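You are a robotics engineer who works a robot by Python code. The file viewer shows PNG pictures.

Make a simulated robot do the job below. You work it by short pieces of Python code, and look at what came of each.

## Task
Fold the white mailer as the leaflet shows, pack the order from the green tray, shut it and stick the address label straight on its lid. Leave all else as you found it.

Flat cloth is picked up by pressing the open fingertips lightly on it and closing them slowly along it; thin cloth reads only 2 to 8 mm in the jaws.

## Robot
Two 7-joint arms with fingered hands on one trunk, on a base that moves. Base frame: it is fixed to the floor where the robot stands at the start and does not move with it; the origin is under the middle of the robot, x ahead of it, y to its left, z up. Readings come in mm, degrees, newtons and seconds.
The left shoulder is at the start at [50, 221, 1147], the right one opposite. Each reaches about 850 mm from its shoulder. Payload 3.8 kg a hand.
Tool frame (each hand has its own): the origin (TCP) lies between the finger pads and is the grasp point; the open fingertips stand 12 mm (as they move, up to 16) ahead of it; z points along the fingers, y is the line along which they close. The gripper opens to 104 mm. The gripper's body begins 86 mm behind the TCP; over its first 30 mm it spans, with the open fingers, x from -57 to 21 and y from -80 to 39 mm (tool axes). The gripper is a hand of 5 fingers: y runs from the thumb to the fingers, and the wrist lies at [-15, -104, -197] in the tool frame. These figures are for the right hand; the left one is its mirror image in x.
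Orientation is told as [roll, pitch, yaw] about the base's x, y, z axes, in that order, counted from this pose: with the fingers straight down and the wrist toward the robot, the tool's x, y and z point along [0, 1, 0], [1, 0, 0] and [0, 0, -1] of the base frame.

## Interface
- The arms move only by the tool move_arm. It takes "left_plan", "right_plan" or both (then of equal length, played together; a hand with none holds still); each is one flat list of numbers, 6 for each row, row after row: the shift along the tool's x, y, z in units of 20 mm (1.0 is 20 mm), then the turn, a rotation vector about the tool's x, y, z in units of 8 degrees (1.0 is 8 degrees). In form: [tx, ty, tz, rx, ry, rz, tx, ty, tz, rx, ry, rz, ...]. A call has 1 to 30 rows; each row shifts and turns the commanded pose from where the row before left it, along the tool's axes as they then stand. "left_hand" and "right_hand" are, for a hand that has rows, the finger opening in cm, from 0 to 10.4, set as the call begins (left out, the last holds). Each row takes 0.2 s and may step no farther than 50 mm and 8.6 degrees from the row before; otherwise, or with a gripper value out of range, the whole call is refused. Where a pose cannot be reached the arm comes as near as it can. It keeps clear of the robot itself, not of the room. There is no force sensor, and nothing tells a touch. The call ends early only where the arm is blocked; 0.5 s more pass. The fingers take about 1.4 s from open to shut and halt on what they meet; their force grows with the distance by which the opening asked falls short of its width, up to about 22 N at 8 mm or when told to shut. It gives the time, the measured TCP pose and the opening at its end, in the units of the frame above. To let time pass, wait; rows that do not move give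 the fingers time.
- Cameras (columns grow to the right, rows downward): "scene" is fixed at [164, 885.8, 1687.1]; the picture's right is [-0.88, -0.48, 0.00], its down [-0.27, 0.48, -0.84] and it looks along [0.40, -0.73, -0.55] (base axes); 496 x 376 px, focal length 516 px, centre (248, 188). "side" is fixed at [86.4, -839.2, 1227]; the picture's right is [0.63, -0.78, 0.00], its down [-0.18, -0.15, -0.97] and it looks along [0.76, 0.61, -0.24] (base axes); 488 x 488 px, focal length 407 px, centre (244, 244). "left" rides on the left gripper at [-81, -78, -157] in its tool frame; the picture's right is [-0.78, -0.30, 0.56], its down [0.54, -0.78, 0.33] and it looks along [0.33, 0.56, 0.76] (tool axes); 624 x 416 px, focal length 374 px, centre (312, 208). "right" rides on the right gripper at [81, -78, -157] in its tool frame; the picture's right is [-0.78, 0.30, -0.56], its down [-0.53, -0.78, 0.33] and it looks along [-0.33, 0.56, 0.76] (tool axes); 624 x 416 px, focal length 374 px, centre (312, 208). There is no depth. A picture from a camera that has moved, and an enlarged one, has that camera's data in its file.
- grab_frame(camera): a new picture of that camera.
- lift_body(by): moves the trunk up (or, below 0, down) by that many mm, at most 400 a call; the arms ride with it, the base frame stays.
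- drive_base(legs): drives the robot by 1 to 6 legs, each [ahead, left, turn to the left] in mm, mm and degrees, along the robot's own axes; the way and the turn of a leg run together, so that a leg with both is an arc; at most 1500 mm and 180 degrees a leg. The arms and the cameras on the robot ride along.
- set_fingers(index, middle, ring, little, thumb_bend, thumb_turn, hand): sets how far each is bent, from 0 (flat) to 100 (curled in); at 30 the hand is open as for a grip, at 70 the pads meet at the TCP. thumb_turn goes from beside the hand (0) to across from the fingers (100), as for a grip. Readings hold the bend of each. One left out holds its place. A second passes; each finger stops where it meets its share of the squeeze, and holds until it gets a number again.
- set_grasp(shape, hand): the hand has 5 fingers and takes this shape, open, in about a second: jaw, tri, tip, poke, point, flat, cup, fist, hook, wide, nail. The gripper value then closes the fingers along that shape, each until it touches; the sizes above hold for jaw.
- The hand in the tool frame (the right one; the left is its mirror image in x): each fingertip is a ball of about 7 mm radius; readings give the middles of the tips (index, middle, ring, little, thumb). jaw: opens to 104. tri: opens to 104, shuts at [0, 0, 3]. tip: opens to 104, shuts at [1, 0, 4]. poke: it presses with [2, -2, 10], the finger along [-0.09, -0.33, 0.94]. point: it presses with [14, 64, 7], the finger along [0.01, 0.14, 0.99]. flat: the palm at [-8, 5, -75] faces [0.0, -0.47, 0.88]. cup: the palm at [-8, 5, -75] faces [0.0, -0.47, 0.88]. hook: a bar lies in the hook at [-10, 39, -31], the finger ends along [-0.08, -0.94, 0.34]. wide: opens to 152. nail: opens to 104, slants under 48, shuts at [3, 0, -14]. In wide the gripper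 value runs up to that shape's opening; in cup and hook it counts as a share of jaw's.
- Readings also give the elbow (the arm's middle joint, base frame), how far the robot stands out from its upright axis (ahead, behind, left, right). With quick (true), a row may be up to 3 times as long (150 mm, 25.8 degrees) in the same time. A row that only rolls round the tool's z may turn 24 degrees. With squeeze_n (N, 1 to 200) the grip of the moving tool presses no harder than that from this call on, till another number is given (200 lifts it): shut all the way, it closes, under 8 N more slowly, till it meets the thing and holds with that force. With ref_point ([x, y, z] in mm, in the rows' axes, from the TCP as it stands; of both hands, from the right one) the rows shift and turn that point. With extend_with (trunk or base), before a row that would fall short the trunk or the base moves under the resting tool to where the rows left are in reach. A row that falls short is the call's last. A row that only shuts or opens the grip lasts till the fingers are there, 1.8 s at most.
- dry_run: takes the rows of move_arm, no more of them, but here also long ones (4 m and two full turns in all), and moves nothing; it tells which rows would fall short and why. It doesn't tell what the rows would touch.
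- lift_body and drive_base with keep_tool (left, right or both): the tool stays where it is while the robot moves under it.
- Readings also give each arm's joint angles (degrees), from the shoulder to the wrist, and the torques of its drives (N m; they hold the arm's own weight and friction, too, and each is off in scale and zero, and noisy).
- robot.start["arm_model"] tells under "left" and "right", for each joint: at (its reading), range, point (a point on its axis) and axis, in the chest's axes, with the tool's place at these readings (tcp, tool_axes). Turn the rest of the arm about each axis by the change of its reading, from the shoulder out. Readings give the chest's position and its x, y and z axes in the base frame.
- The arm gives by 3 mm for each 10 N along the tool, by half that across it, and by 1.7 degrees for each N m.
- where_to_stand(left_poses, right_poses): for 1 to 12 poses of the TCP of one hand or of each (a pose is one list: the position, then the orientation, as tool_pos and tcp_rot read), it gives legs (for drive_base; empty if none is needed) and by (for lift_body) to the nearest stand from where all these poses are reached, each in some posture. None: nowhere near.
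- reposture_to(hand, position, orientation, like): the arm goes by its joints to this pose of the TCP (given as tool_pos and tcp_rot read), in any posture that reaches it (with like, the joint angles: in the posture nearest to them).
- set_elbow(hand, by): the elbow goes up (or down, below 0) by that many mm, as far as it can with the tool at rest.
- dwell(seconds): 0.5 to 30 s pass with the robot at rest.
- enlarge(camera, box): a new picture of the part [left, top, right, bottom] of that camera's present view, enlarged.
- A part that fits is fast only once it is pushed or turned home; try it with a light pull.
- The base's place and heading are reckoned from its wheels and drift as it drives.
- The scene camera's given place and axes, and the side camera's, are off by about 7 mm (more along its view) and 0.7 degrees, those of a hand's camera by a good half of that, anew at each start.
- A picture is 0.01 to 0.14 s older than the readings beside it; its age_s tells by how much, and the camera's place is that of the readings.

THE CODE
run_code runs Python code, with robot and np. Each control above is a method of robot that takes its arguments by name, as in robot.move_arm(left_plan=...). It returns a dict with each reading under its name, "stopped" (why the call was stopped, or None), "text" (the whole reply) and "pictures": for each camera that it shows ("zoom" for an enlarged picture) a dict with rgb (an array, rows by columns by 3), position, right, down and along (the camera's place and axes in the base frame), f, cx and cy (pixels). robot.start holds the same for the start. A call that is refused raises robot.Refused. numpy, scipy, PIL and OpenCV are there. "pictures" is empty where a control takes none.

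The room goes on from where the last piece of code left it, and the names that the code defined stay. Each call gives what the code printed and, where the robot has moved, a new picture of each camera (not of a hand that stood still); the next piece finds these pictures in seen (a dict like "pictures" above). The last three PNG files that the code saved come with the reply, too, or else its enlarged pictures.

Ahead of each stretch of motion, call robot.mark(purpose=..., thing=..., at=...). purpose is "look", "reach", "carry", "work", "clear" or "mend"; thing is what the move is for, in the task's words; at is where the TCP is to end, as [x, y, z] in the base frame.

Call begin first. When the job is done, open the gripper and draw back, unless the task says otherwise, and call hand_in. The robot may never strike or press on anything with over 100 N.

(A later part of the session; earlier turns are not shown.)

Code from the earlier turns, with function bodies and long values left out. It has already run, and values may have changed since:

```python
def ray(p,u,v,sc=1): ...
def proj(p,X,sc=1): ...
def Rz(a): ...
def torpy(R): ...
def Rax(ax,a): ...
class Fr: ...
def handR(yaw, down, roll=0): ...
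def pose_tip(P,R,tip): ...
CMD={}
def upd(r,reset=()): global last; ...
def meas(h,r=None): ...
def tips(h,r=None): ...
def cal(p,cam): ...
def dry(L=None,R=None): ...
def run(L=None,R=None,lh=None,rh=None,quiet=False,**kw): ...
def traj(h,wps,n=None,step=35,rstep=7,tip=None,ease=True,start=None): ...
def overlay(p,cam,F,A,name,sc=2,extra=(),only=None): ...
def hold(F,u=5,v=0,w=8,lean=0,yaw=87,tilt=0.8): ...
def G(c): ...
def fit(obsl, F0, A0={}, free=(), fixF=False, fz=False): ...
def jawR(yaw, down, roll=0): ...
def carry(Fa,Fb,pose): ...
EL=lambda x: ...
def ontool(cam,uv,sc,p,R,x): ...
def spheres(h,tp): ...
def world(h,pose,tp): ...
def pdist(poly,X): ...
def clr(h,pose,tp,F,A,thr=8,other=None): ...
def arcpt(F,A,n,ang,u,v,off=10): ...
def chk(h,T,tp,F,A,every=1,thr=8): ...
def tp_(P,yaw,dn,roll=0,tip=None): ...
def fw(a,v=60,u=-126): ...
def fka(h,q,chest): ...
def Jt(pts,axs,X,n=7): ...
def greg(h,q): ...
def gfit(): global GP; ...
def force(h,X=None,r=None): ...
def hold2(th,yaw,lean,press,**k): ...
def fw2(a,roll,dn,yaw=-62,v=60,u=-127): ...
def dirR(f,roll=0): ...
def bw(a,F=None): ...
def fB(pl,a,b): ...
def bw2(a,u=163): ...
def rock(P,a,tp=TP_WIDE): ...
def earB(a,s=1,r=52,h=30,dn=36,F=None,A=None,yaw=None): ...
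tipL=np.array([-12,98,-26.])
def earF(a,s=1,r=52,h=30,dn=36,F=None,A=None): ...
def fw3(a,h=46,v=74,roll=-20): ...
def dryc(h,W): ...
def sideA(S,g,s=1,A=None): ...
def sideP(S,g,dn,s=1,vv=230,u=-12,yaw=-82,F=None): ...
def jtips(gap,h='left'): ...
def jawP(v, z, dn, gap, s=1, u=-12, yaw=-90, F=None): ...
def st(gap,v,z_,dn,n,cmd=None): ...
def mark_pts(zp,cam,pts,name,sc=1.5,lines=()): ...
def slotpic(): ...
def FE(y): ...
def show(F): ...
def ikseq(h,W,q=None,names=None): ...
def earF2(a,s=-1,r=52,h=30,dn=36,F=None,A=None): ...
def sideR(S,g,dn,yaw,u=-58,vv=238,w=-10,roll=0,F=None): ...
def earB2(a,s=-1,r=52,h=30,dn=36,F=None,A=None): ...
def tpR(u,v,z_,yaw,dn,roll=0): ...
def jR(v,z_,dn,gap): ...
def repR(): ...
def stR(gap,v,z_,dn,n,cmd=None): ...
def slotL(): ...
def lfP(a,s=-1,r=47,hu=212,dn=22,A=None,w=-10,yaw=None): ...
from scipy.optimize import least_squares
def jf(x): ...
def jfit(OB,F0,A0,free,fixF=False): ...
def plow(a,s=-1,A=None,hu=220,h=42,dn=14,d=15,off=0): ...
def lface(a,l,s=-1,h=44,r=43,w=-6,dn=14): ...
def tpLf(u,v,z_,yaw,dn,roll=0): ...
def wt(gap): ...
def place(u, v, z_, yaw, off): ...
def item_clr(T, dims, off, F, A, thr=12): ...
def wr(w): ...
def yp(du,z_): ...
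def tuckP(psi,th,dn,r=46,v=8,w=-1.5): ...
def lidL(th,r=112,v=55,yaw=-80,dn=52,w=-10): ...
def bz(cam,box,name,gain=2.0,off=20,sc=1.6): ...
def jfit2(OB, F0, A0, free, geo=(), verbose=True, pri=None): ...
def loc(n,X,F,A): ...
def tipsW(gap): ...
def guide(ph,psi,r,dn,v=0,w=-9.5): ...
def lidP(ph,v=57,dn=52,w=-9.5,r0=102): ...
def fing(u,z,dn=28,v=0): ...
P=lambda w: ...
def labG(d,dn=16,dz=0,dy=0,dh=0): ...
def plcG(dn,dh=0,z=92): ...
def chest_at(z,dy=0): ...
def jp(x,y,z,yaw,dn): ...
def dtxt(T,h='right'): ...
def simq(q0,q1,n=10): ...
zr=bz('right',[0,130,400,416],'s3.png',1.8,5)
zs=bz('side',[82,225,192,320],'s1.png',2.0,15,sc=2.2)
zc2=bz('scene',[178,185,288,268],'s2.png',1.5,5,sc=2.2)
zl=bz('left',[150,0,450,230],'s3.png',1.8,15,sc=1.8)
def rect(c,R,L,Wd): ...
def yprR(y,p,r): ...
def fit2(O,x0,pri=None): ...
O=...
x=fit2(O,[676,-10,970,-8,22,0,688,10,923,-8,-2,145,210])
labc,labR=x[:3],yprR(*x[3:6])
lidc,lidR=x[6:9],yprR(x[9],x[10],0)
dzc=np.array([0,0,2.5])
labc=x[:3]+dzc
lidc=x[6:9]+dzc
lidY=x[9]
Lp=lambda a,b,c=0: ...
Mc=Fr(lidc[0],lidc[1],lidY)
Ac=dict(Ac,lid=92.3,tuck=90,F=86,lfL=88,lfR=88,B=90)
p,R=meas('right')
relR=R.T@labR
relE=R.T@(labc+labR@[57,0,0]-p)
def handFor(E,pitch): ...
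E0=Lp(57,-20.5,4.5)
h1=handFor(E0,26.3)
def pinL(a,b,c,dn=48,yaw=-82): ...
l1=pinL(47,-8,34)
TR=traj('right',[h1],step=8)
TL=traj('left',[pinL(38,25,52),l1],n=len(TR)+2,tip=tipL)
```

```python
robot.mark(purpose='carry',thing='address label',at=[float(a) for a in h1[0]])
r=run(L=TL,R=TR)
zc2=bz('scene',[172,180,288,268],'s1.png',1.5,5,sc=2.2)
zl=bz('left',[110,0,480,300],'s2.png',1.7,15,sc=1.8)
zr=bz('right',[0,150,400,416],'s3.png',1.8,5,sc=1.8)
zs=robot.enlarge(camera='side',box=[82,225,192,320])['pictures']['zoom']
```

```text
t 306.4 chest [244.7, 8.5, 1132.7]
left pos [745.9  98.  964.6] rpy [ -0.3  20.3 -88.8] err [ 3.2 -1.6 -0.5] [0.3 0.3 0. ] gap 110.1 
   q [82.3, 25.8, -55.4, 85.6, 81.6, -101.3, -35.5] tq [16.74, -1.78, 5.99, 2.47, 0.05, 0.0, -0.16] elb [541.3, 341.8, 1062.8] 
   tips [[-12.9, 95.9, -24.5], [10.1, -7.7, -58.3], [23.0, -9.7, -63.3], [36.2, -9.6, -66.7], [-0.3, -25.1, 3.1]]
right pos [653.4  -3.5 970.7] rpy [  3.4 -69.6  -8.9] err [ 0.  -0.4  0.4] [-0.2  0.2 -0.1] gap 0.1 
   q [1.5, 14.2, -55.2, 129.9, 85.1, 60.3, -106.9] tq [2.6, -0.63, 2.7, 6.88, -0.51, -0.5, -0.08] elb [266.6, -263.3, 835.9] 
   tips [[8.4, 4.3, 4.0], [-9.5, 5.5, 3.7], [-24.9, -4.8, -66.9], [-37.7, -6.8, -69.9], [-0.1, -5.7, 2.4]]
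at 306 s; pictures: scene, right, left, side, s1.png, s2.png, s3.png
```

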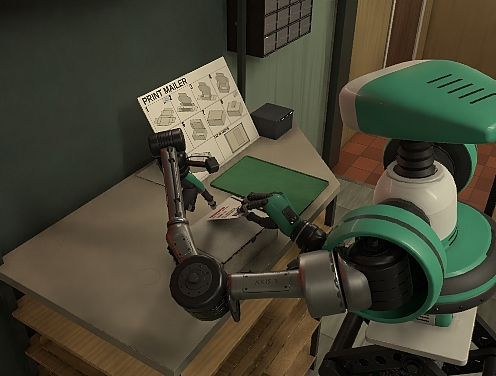

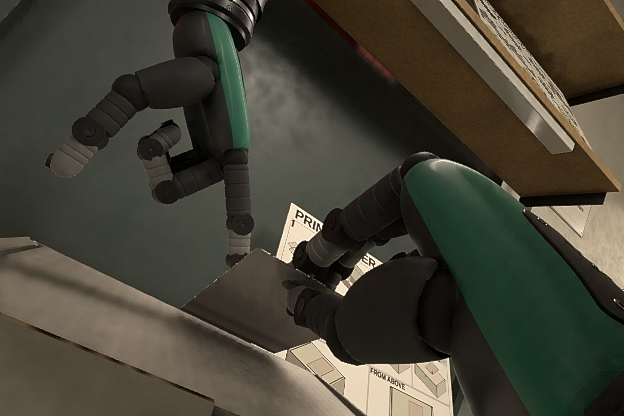

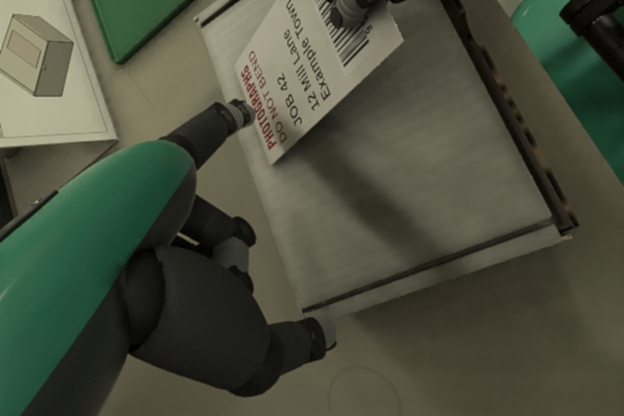

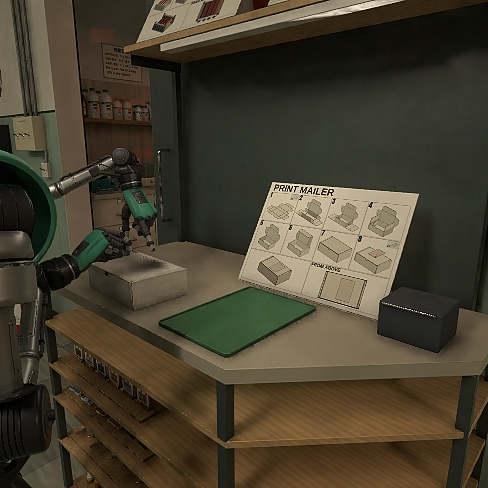

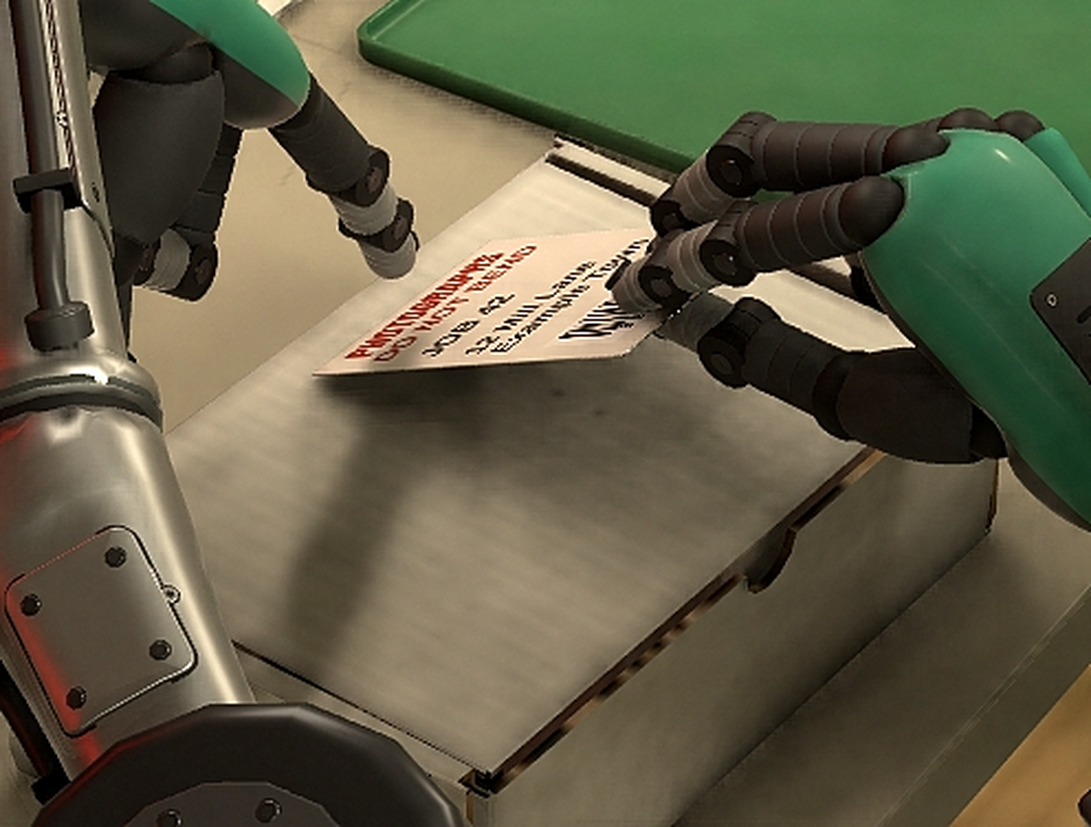

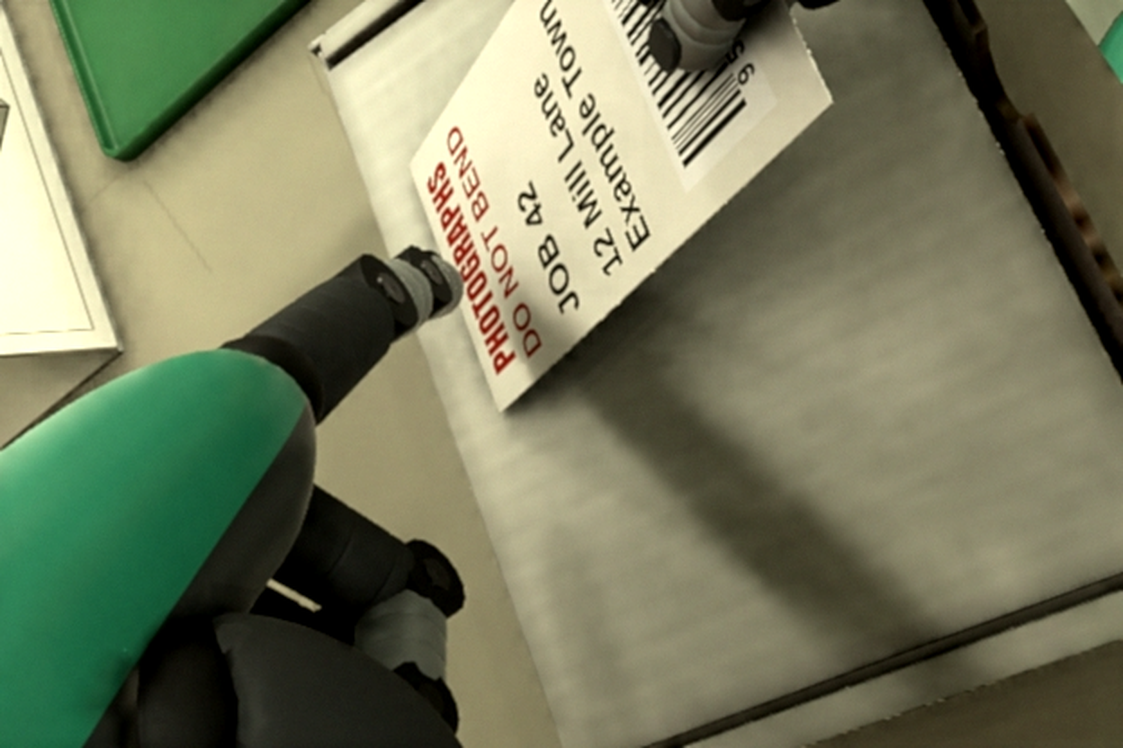

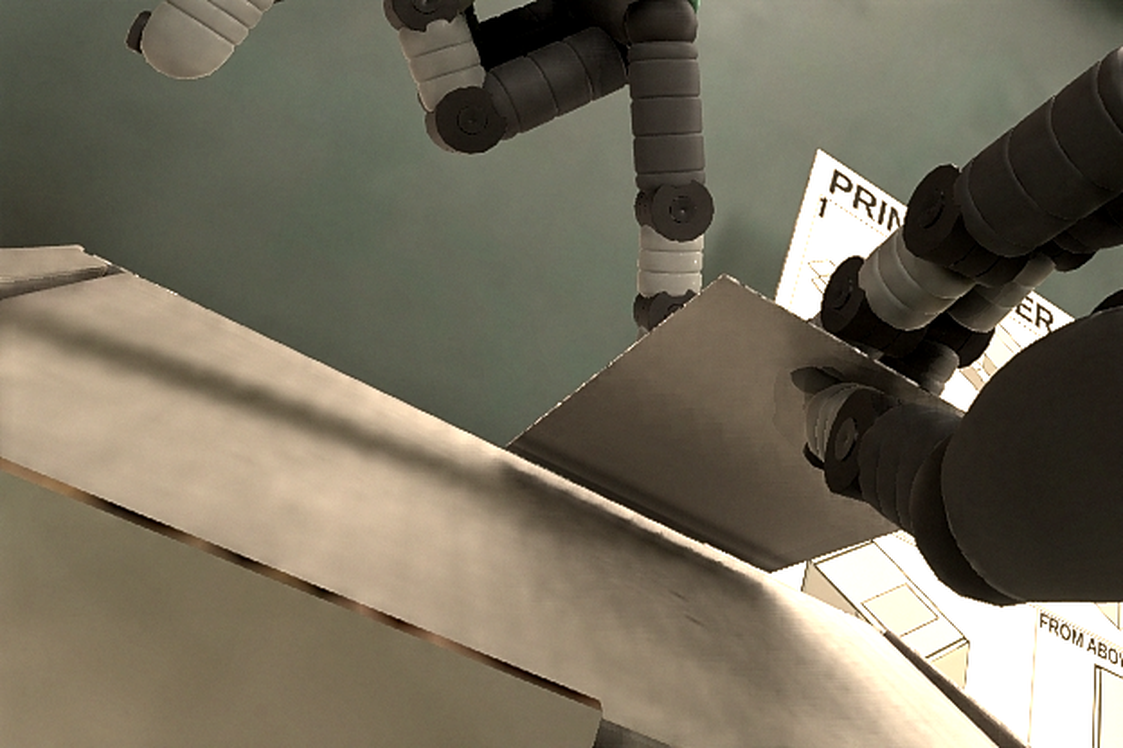

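```python
O=[(zc2,'scene',2.2,'lab','BL',(312,374)),(zc2,'scene',2.2,'lab','BR',(487,241)),(zc2,'scene',2.2,'lab','FL',(622,356)),(zc2,'scene',2.2,'lab','BR-FR',(652,226)),
(zc2,'scene',2.2,'lid','BR',(543,158)),(zc2,'scene',2.2,'lid','FL',(490,771)),(zc2,'scene',2.2,'lid','BL-BR',(168,435)),(zc2,'scene',2.2,'lid','FL-BL',(235,641)),(zc2,'scene',2.2,'lid','FL-FR',(868,447)),
(zl,'left',1.8,'lab','BL',(501,412)),(zl,'left',1.8,'lab','BR',(410,164)),(zl,'left',1.8,'lab','FL',(833,102)),(zl,'left',1.8,'lab','BR-FR',(514,0)),(zl,'left',1.8,'lab','FL-FR',(787,0)),
(zl,'left',1.8,'lid','BR',(327,71)),(zl,'left',1.8,'lid','BL-BR',(562,748)),(zl,'left',1.8,'lid','BL-FL',(645,746)),(zl,'left',1.8,'lid','FL-BL',(1123,573)),(zl,'left',1.8,'lid','FL-FR',(1123,378)),(zl,'left',1.8,'lid','FR-FL',(922,0)),
(zr,'right',1.8,'lab','FL',(725,275)),(zr,'right',1.8,'lab','BL',(505,449)),(zr,'right',1.8,'lab','BR',(772,573)),(zr,'right',1.8,'lab','FL-FR',(960,410)),(zr,'right',1.8,'lab','BR-FR',(900,531)),
(zr,'right',1.8,'lid','BL',(127,272)),(zr,'right',1.8,'lid','BR',(883,632))]
x2=fit2(O,[690,-8,950,-7,26,0,688,14,917,-7,-2,145,210])
labc2,labR2=x2[:3],yprR(*x2[3:6]); lidc2,lidR2=x2[6:9],yprR(x2[9],x2[10],0)
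for k,v in rect(labc2,labR2,114,76).items(): print(k,((v-lidc2)@lidR2).round(1))
print('tips in label',((tips('right')-labc2)@labR2).round(1)[[0,1,4]]); print('left tip',((tips('left')[0]-lidc2)@lidR2).round(1))
```

```text
label [692.7 -10.7 949.   -7.3  26.5  -0.5] lid [689.9  12.  918.   -7.2  -1.6 146.1 211.9] off [-1.  -0.5 -0.  -0.   0.1 -1.3  0.4 -2.2]
[ 0.   0.2  0.9 -0.1 -0.3  0.2 -0.3  0.7 -0.1 -1.   0.5  0.5 -0.3  0.4  0.   0.7 -0.6  0.6  0.3 -0.  -0.1  0.3 -0.7 -0.2 -0.8 -0.1 -0.6 -0.1  0.6
  0.5  0.2  0.3  0.  -0.  -0.1  0.6 -0.3 -0.   0.5 -1.1 -0.3 -0.2 -0.1 -0.  -0.   0.  -0.3  0.1 -0.6  0.2  0.4]
BL [56.7 15.7  3.6]
BR [ 56.9 -60.3   4.2]
FL [-43.9  15.9  57.3]
FR [-43.7 -60.1  58. ]
tips in label [[-42.1  10.6   6.5]
 [-41.9  -7.3   7.4]
 [-42.4   2.2  -3.8]]
left tip [47.6 -6.9 35. ]
at 306 s; pictures: none, as the robot has not moved
```

```python
lidc,lidR,lidY=lidc2+[0,0,2.0],lidR2,x2[9]
pR,RR=CMD['right']; a0=np.radians(28.1)
def dR(a,dz,dy): a=np.radians(a); return (pR+lidR@np.array([-99*(np.cos(a)-np.cos(a0)),dy,99*(np.sin(a)-np.sin(a0))+dz]),RR)
TR=[dR(28.1,-2,1.2),dR(27,-3.4,1.6),dR(24,-3.4,1.6),dR(20.5,-3.4,1.6),dR(18.3,-3.4,1.6),dR(17.5,-3.4,1.6)]
pL,RL=CMD['left']
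TL=[(pL+lidR@np.array(d,float),RL) for d in[(0,-2,-1),(-.5,-5,-3),(-1,-9,-6),(-1.5,-12,-10),(-1.6,-13.4,-15),(-1.6,-13.6,-20),(-1.6,-13.6,-24),(-1.6,-13.6,-26.5)]]
print(clr('right',TR[-1],last['right_fingertips'],Mc,Ac,20))
robot.mark(purpose='carry',thing='address label',at=[float(a) for a in TR[-1][0]])
r=run(L=TL,R=TR)
print(force('left',tipL),((tips('left')[0]-lidc)@lidR).round(1))
zs=bz('side',[82,225,192,320],'s1.png',2.0,15,sc=2.2)
zl=bz('left',[110,0,480,300],'s2.png',1.7,15,sc=1.8)
zr=bz('right',[0,150,400,416],'s3.png',1.8,5,sc=1.8)
```

```text
['F:thumb 15', 'lid:thumb 16', 'lid:thumb_tip 16']
t 308.5 chest [244.3, 8.8, 1132.7]
left pos [742.7  85.1 940.4] rpy [ -0.3  19.9 -88.8] err [ 2.5 -1.1  1.8] [-0.1  0.3  0. ] gap 110.4 
   q [79.7, 25.0, -56.7, 86.3, 79.7, -98.5, -35.1] tq [15.63, -1.87, 5.47, 2.1, -0.08, -0.1, -0.17] elb [546.7, 339.9, 1048.3] 
   tips [[-12.9, 95.9, -24.5], [10.1, -7.7, -58.3], [23.0, -9.7, -63.3], [36.2, -9.6, -66.7], [-0.3, -25.1, 3.1]]
right pos [648.   -0.4 950.1] rpy [  3.5 -69.7  -8.9] err [0.9 0.3 0.3] [-0.2  0.1  0. ] gap 0.1 
   q [0.6, 15.3, -56.3, 127.4, 82.1, 61.7, -102.6] tq [2.81, -0.04, 3.04, 6.89, -0.45, -0.39, -0.12] elb [259.1, -266.1, 839.4] 
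   tips [[8.4, 4.3, 4.0], [-9.5, 5.5, 3.7], [-24.9, -4.8, -66.9], [-37.7, -6.8, -69.9], [0.8, -6.0, 2.7]]
[ 0.  -0.2 -1.8] [ 45.3 -20.2   9.6]
at 308 s; pictures: scene, right, left, side, s1.png, s2.png, s3.png
```

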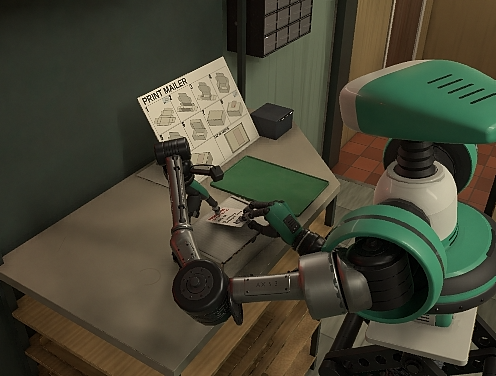

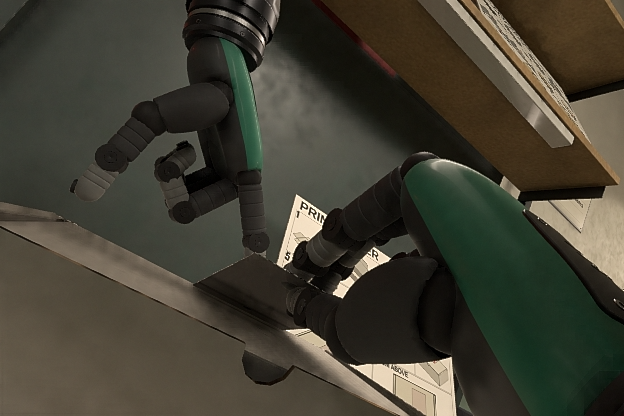

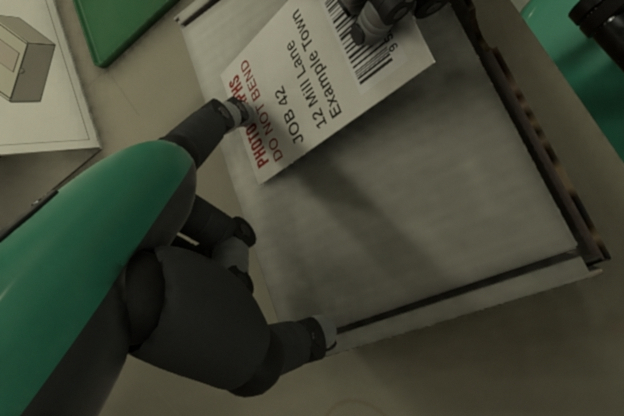

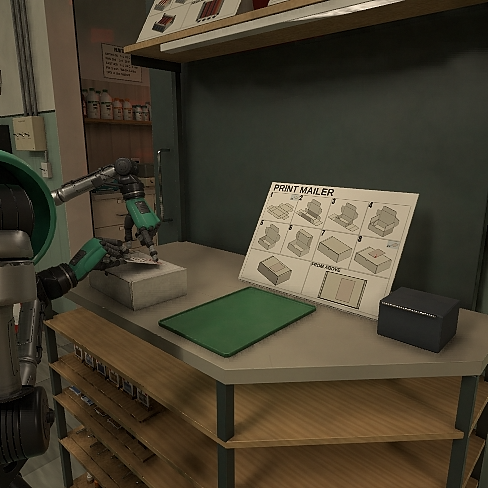

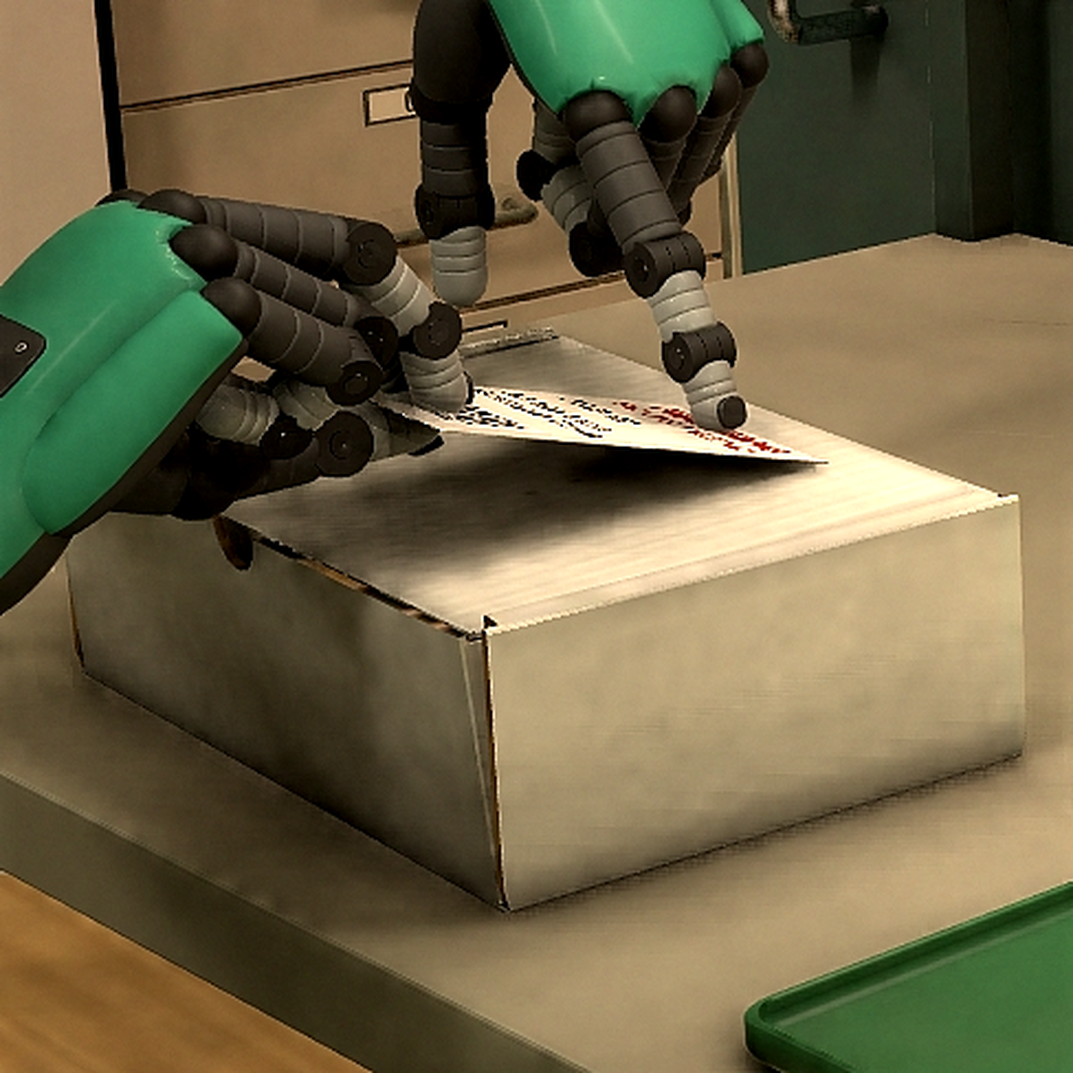

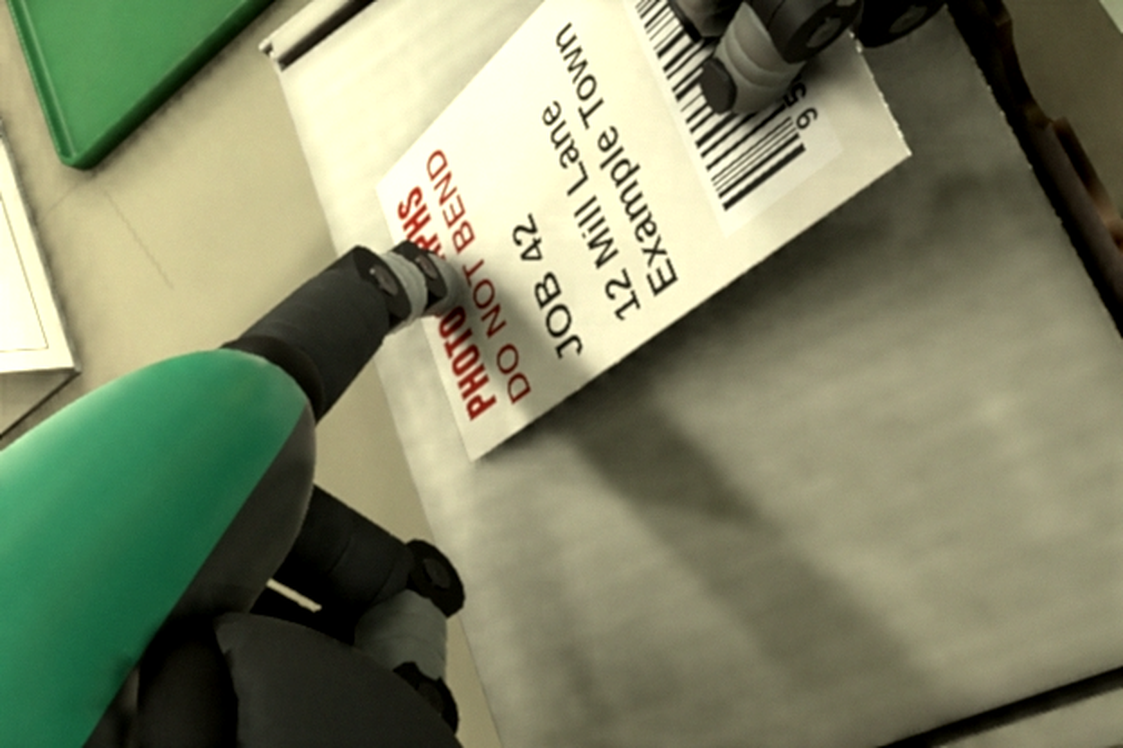

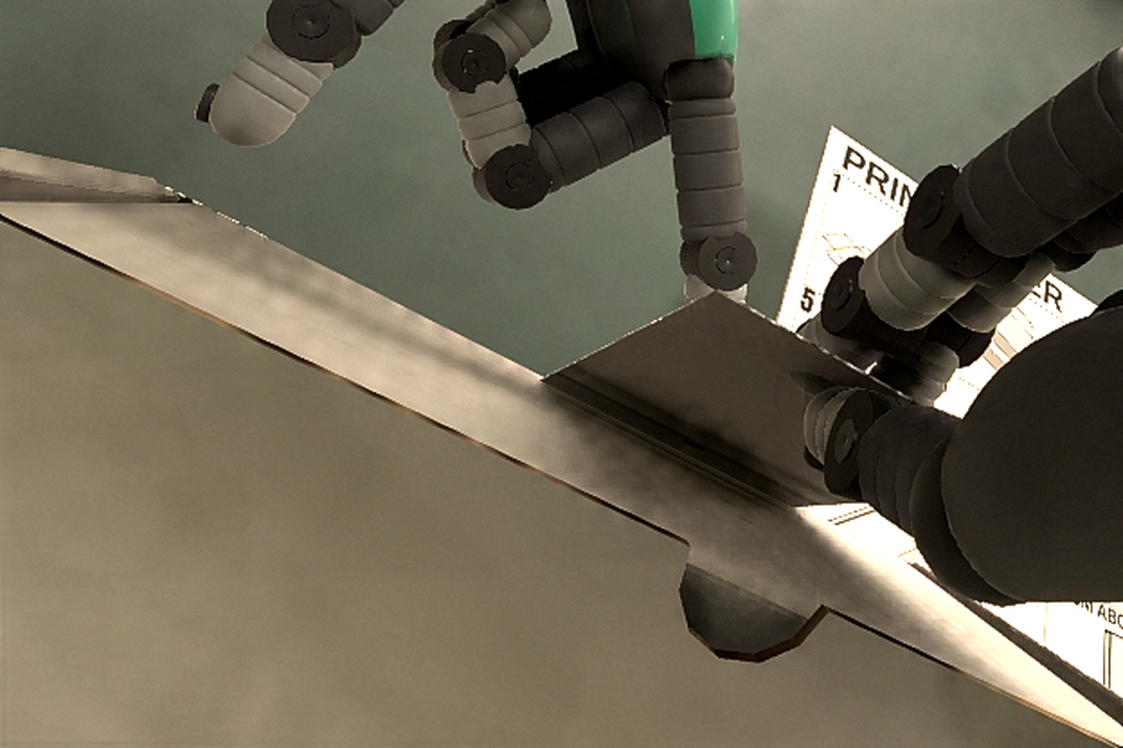

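```python
def onlid(pic,cam,px,sc,h=0):
    o,d=ray(cal(pic,cam),*px,sc); n=lidR[:,2]; X=o+d*((lidc+n*h-o)@n)/(d@n); return ((X-lidc)@lidR)[:2].round(1)
print([onlid(zl,'left',p_,1.8) for p_ in[(472,462),(377,186),(278,72),(497,748)]])
pR,RR=CMD['right']; pL,RL=CMD['left']
robot.mark(purpose='clear',thing='address label',at=[float(a) for a in pR+lidR@np.array([-42,0,6.])])
TL=[(pL+np.array([0,0,-d]),RL) for d in(2,3.5,4,4,4.5,5,5.5,5.5)]
r=run(L=TL[:2],R=[(pR,RR)]*2,quiet=True)
TR=[(pR+lidR@np.array(d,float),RR) for d in[(0,0,0.5),(0,0,1),(-3,0,1),(-10,0,1),(-20,0,1),(-32,0,3),(-42,0,6)]]
r=run(L=TL[2:],R=TR,rh=1.2)
print(force('left',tipL),((tips('left')[0]-lidc)@lidR).round(1))
zs=bz('side',[82,225,192,320],'s1.png',2.0,15,sc=2.2)
zl=bz('left',[110,0,480,300],'s2.png',1.7,15,sc=1.8)
zr=bz('right',[0,150,400,416],'s3.png',1.8,5,sc=1.8)
```

```text
[array([54.3, 16.6]), array([ 53.5, -58.9]), array([  69.6, -104.7]), array([72.2, 79.1])]
t 312.2 chest [244.4, 9.2, 1130.8]
left pos [742.2  83.3 934.4] rpy [ -0.1  19.1 -88.5] err [ 2.  -2.9  1.3] [-0.9  0.1  0.3] gap 109.0 
   q [79.0, 25.2, -56.4, 86.6, 79.6, -97.6, -35.1] tq [14.66, -1.74, 4.18, 1.86, -0.31, -0.45, -0.22] elb [537.9, 340.6, 1041.0] 
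   tips [[-11.6, 95.4, -23.9], [10.1, -7.7, -58.3], [23.0, -9.7, -63.3], [36.2, -9.6, -66.7], [-0.3, -25.1, 3.1]]
right pos [605.1   3.2 954.9] rpy [  3.5 -69.6  -9. ] err [-0.2 -1.4  0.2] [-0.1  0.2 -0.1] gap 12.1 
   q [-2.8, 17.0, -61.9, 130.7, 76.9, 65.5, -103.5] tq [1.94, -0.03, 2.64, 6.26, -0.52, -0.42, -0.04] elb [239.5, -274.2, 843.7] 
   tips [[8.9, 13.1, 4.3], [-8.9, 13.1, 4.0], [-24.9, -6.9, -54.5], [-37.0, -8.3, -61.4], [0.3, -14.0, 2.5]]
[-0.3  0.1 -4.4] [ 46.5 -21.3   4.5]
at 312 s; pictures: scene, right, left, side, s1.png, s2.png, s3.png
```

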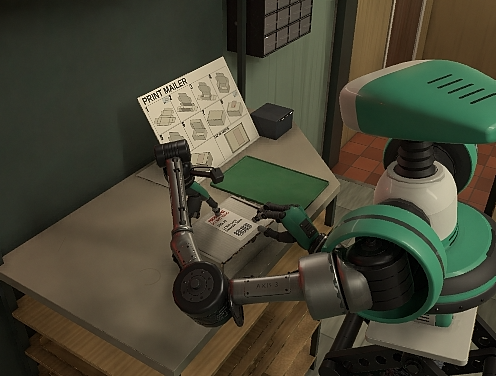

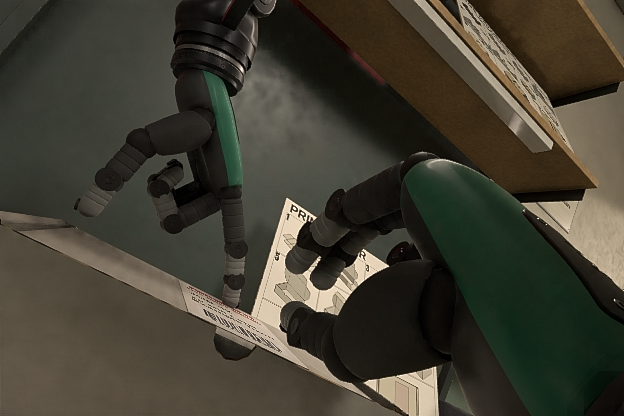

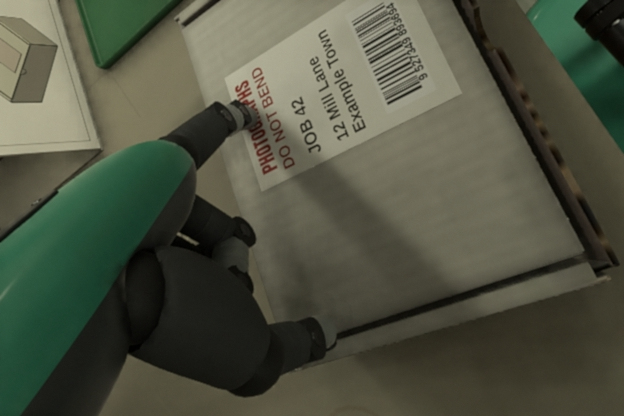

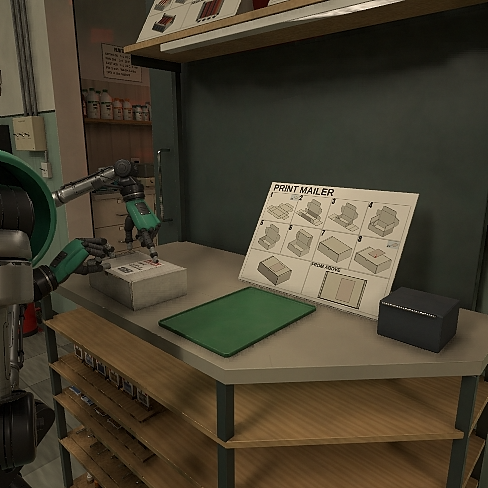

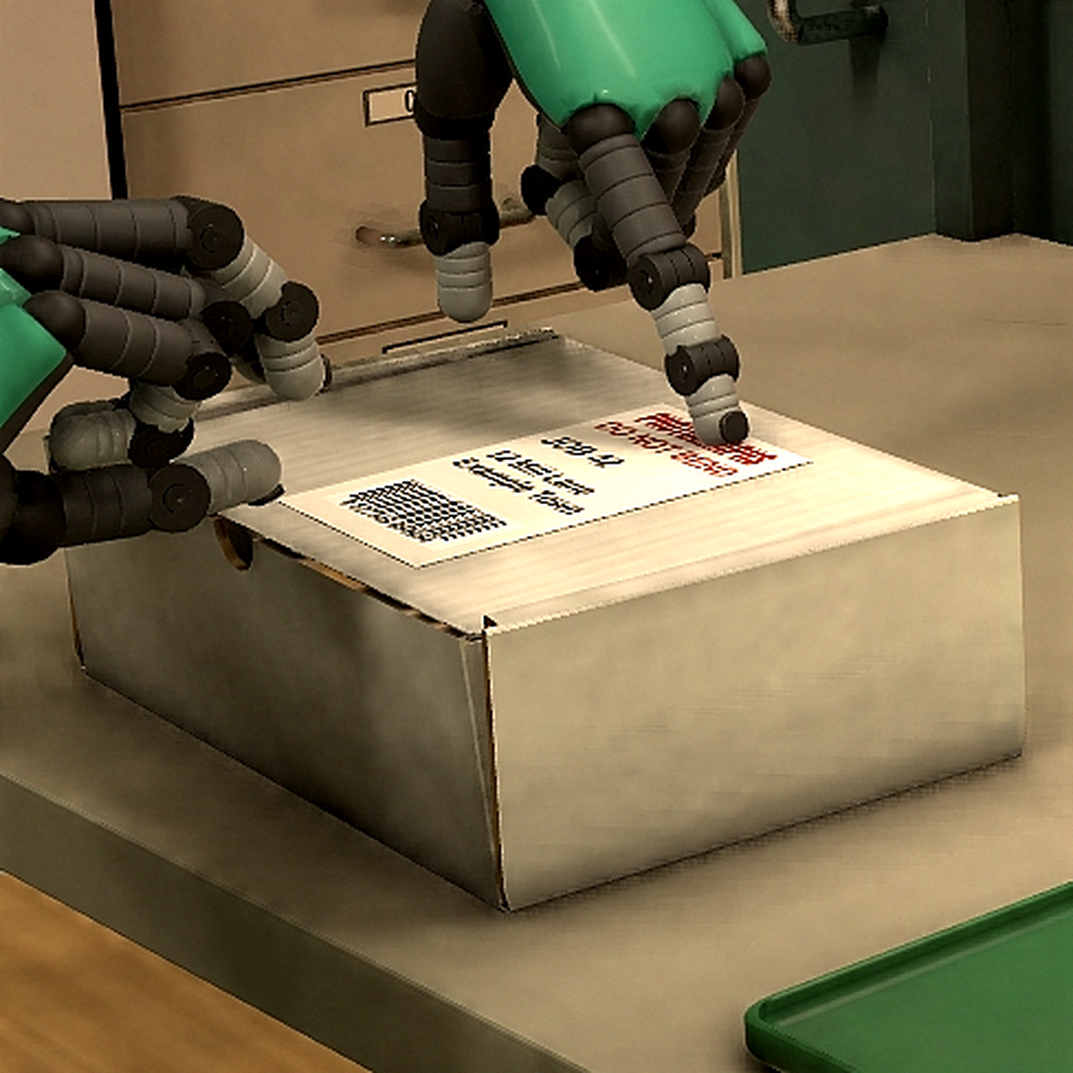

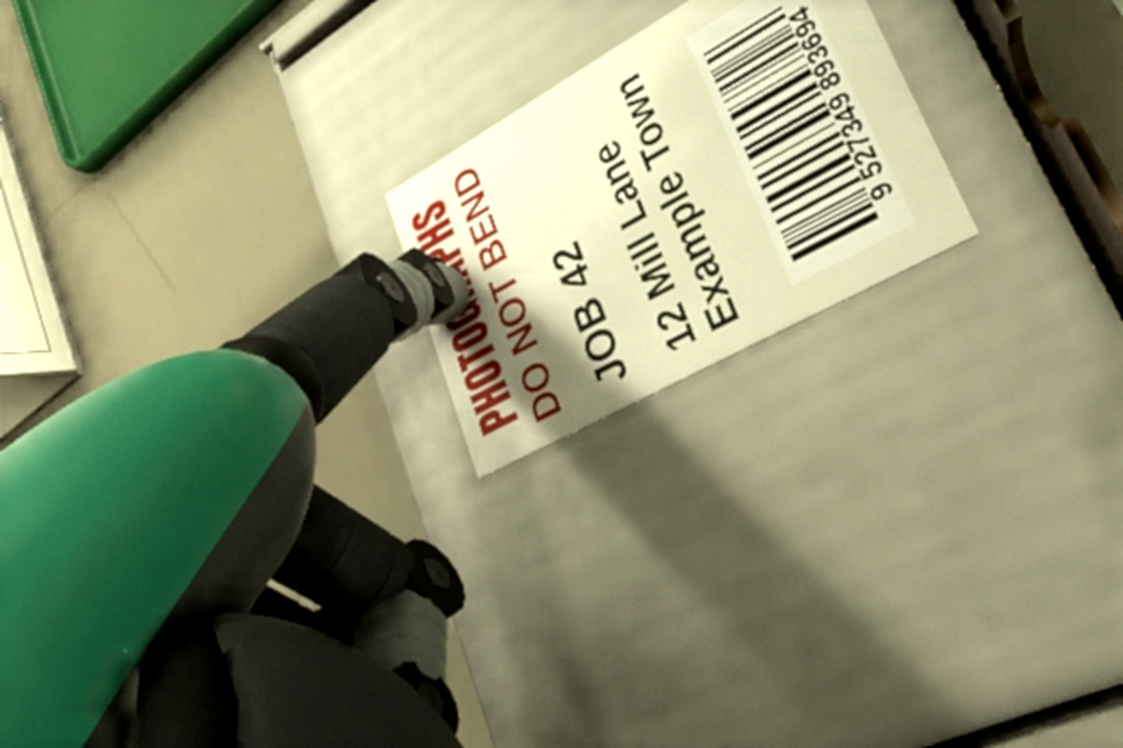

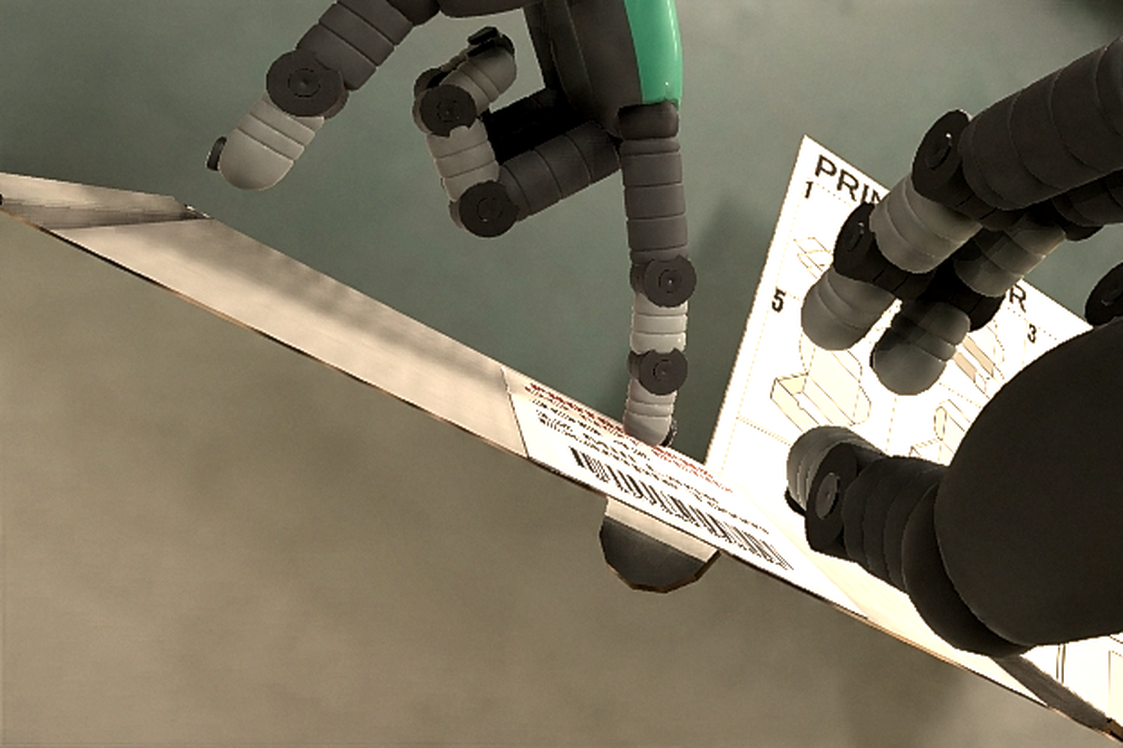

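```python
pts={'BL':(478,478),'BR':(385,192),'FL':(979,234),'Re':(690,0),'Fe':(866,0),'lBR':(279,73),'lBe':(492,748),'lF1':(955,0),'lF2':(1123,322),'lL1':(948,748),'lL2':(1123,683)}
Q={k:onlid(zl,'left',v,1.8,-1) for k,v in pts.items()}; print(Q)
an=lambda a,b:np.degrees(np.arctan2(*(Q[b]-Q[a])[::-1])).round(1)
print('label',an('FL','BL'),an('Re','BR'),an('BR','BL')-90,an('Fe','FL')-90,'lid',an('lBR','lBe')-90,an('lF1','lF2')-90,an('lL2','lL1'))
```

```text
{'BL': array([55.3, 19.6]), 'BR': array([ 53.8, -57.2]), 'FL': array([-59.,  22.]), 'Re': array([-29.7, -54.6]), 'Fe': array([-59.9, -32.1]), 'lBR': array([  71.7, -105.7]), 'lBe': array([73.7, 77. ]), 'lF1': array([-73.5, -22. ]), 'lF2': array([-72.9,  48.4]), 'lL1': array([-16.5, 106.6]), 'lL2': array([-47.5, 105.3])}
label -1.2 -1.8 -1.0999999999999943 -1.0 lid -0.5999999999999943 -0.5 2.4
at 312 s; pictures: none, as the robot has not moved
```

```python
tl0=np.array([-12.5,95.7,-24.3]); pL,RL=CMD['left']; c0=((pL+RL@tl0)-lidc)@lidR; print(c0.round(1))
offx=c0[:2]-np.array([46.5,-21.3])
def dab(a,b,c,dn=62,yaw=-82): return pose_tip(Lp(a+offx[0],b+offx[1],c0[2]+c),handR(-88.7,dn,0),tl0)
TL=[dab(46,-21,7,49),dab(42,-21,15,51),dab(26,-20,18,55),dab(8,-19,15,59),dab(-2,-18,9,62),dab(-2,-18,3),dab(-2,-18,-2),dab(-2,-18,-5),dab(-2,-18,-5)]
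pR,RR=CMD['right']
TR=traj('right',[(pR+np.array([-4,-12,32.]),RR)],n=5)
dry(TL,TR)
dryc('left',[dab(-2,-18,0),dab(-46,8,-6),dab(-46,-44,-6),dab(42,-44,-3),dab(42,8,-3)])
robot.mark(purpose='work',thing='address label',at=[float(a) for a in TL[-1][0]])
r=run(L=TL,R=TR,rh=5,squeeze_n=200)
print(force('left',tipL),((tips('left')[0]-lidc)@lidR).round(1))
zs=bz('side',[82,225,192,320],'s1.png',2.0,15,sc=2.2)
zl=bz('left',[80,0,480,300],'s2.png',1.7,15,sc=1.8)
```

```text
[ 42.8 -19.1   2. ]
9 rows: every row is in reach
left fingertips at the last pose, as now bent (base frame): [[686.0, -4.0, 917.0], [706.0, 62.0, 1003.0], [720.0, 62.0, 1008.0], [732.0, 60.0, 1012.0], [695.0, 110.0, 962.0]]
right fingertips at the last pose, as now bent (base frame): [[611.0, 1.0, 998.0], [609.0, -17.0, 997.0], [545.0, -27.0, 999.0], [537.0, -38.0, 1000.0], [599.0, -7.0, 973.0]]
every row is in reach
t 315.3 chest [244.1, 8.4, 1129.5]
left pos [695.2  88.4 954.6] rpy [  0.   32.4 -88.7] err [ 2.5 -1.9  4.4] [-1.6 -0.  -0. ] gap 112.8 
   q [92.4, 27.4, -72.9, 94.8, 86.6, -100.1, -23.7] tq [12.63, -3.12, 3.48, 0.08, -0.55, -0.24, -0.02] elb [546.9, 344.7, 1100.1] 
   tips [[-10.4, 98.9, -27.9], [10.1, -7.7, -58.3], [23.0, -9.7, -63.3], [36.2, -9.6, -66.7], [-0.3, -25.1, 3.1]]
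right pos [601.6  -6.7 985.8] rpy [  3.6 -69.7  -9. ] err [ 0.3  0.7 -0.9] [-0.1  0.1  0. ] gap 49.0 
   q [-3.8, 17.1, -61.3, 136.6, 78.9, 63.6, -109.1] tq [1.53, 0.46, 2.48, 5.73, -0.41, -0.5, -0.04] elb [240.1, -275.3, 840.5] 
   tips [[8.7, 31.8, 4.0], [-8.7, 32.8, 3.9], [-24.9, -6.9, -54.5], [-37.0, -8.3, -61.4], [0.5, -33.0, 2.7]]
[ 0.9 -2.  -8.7] [  0.1 -22.4   5.1]
at 315 s; pictures: scene, right, left, side, s1.png, s2.png
```

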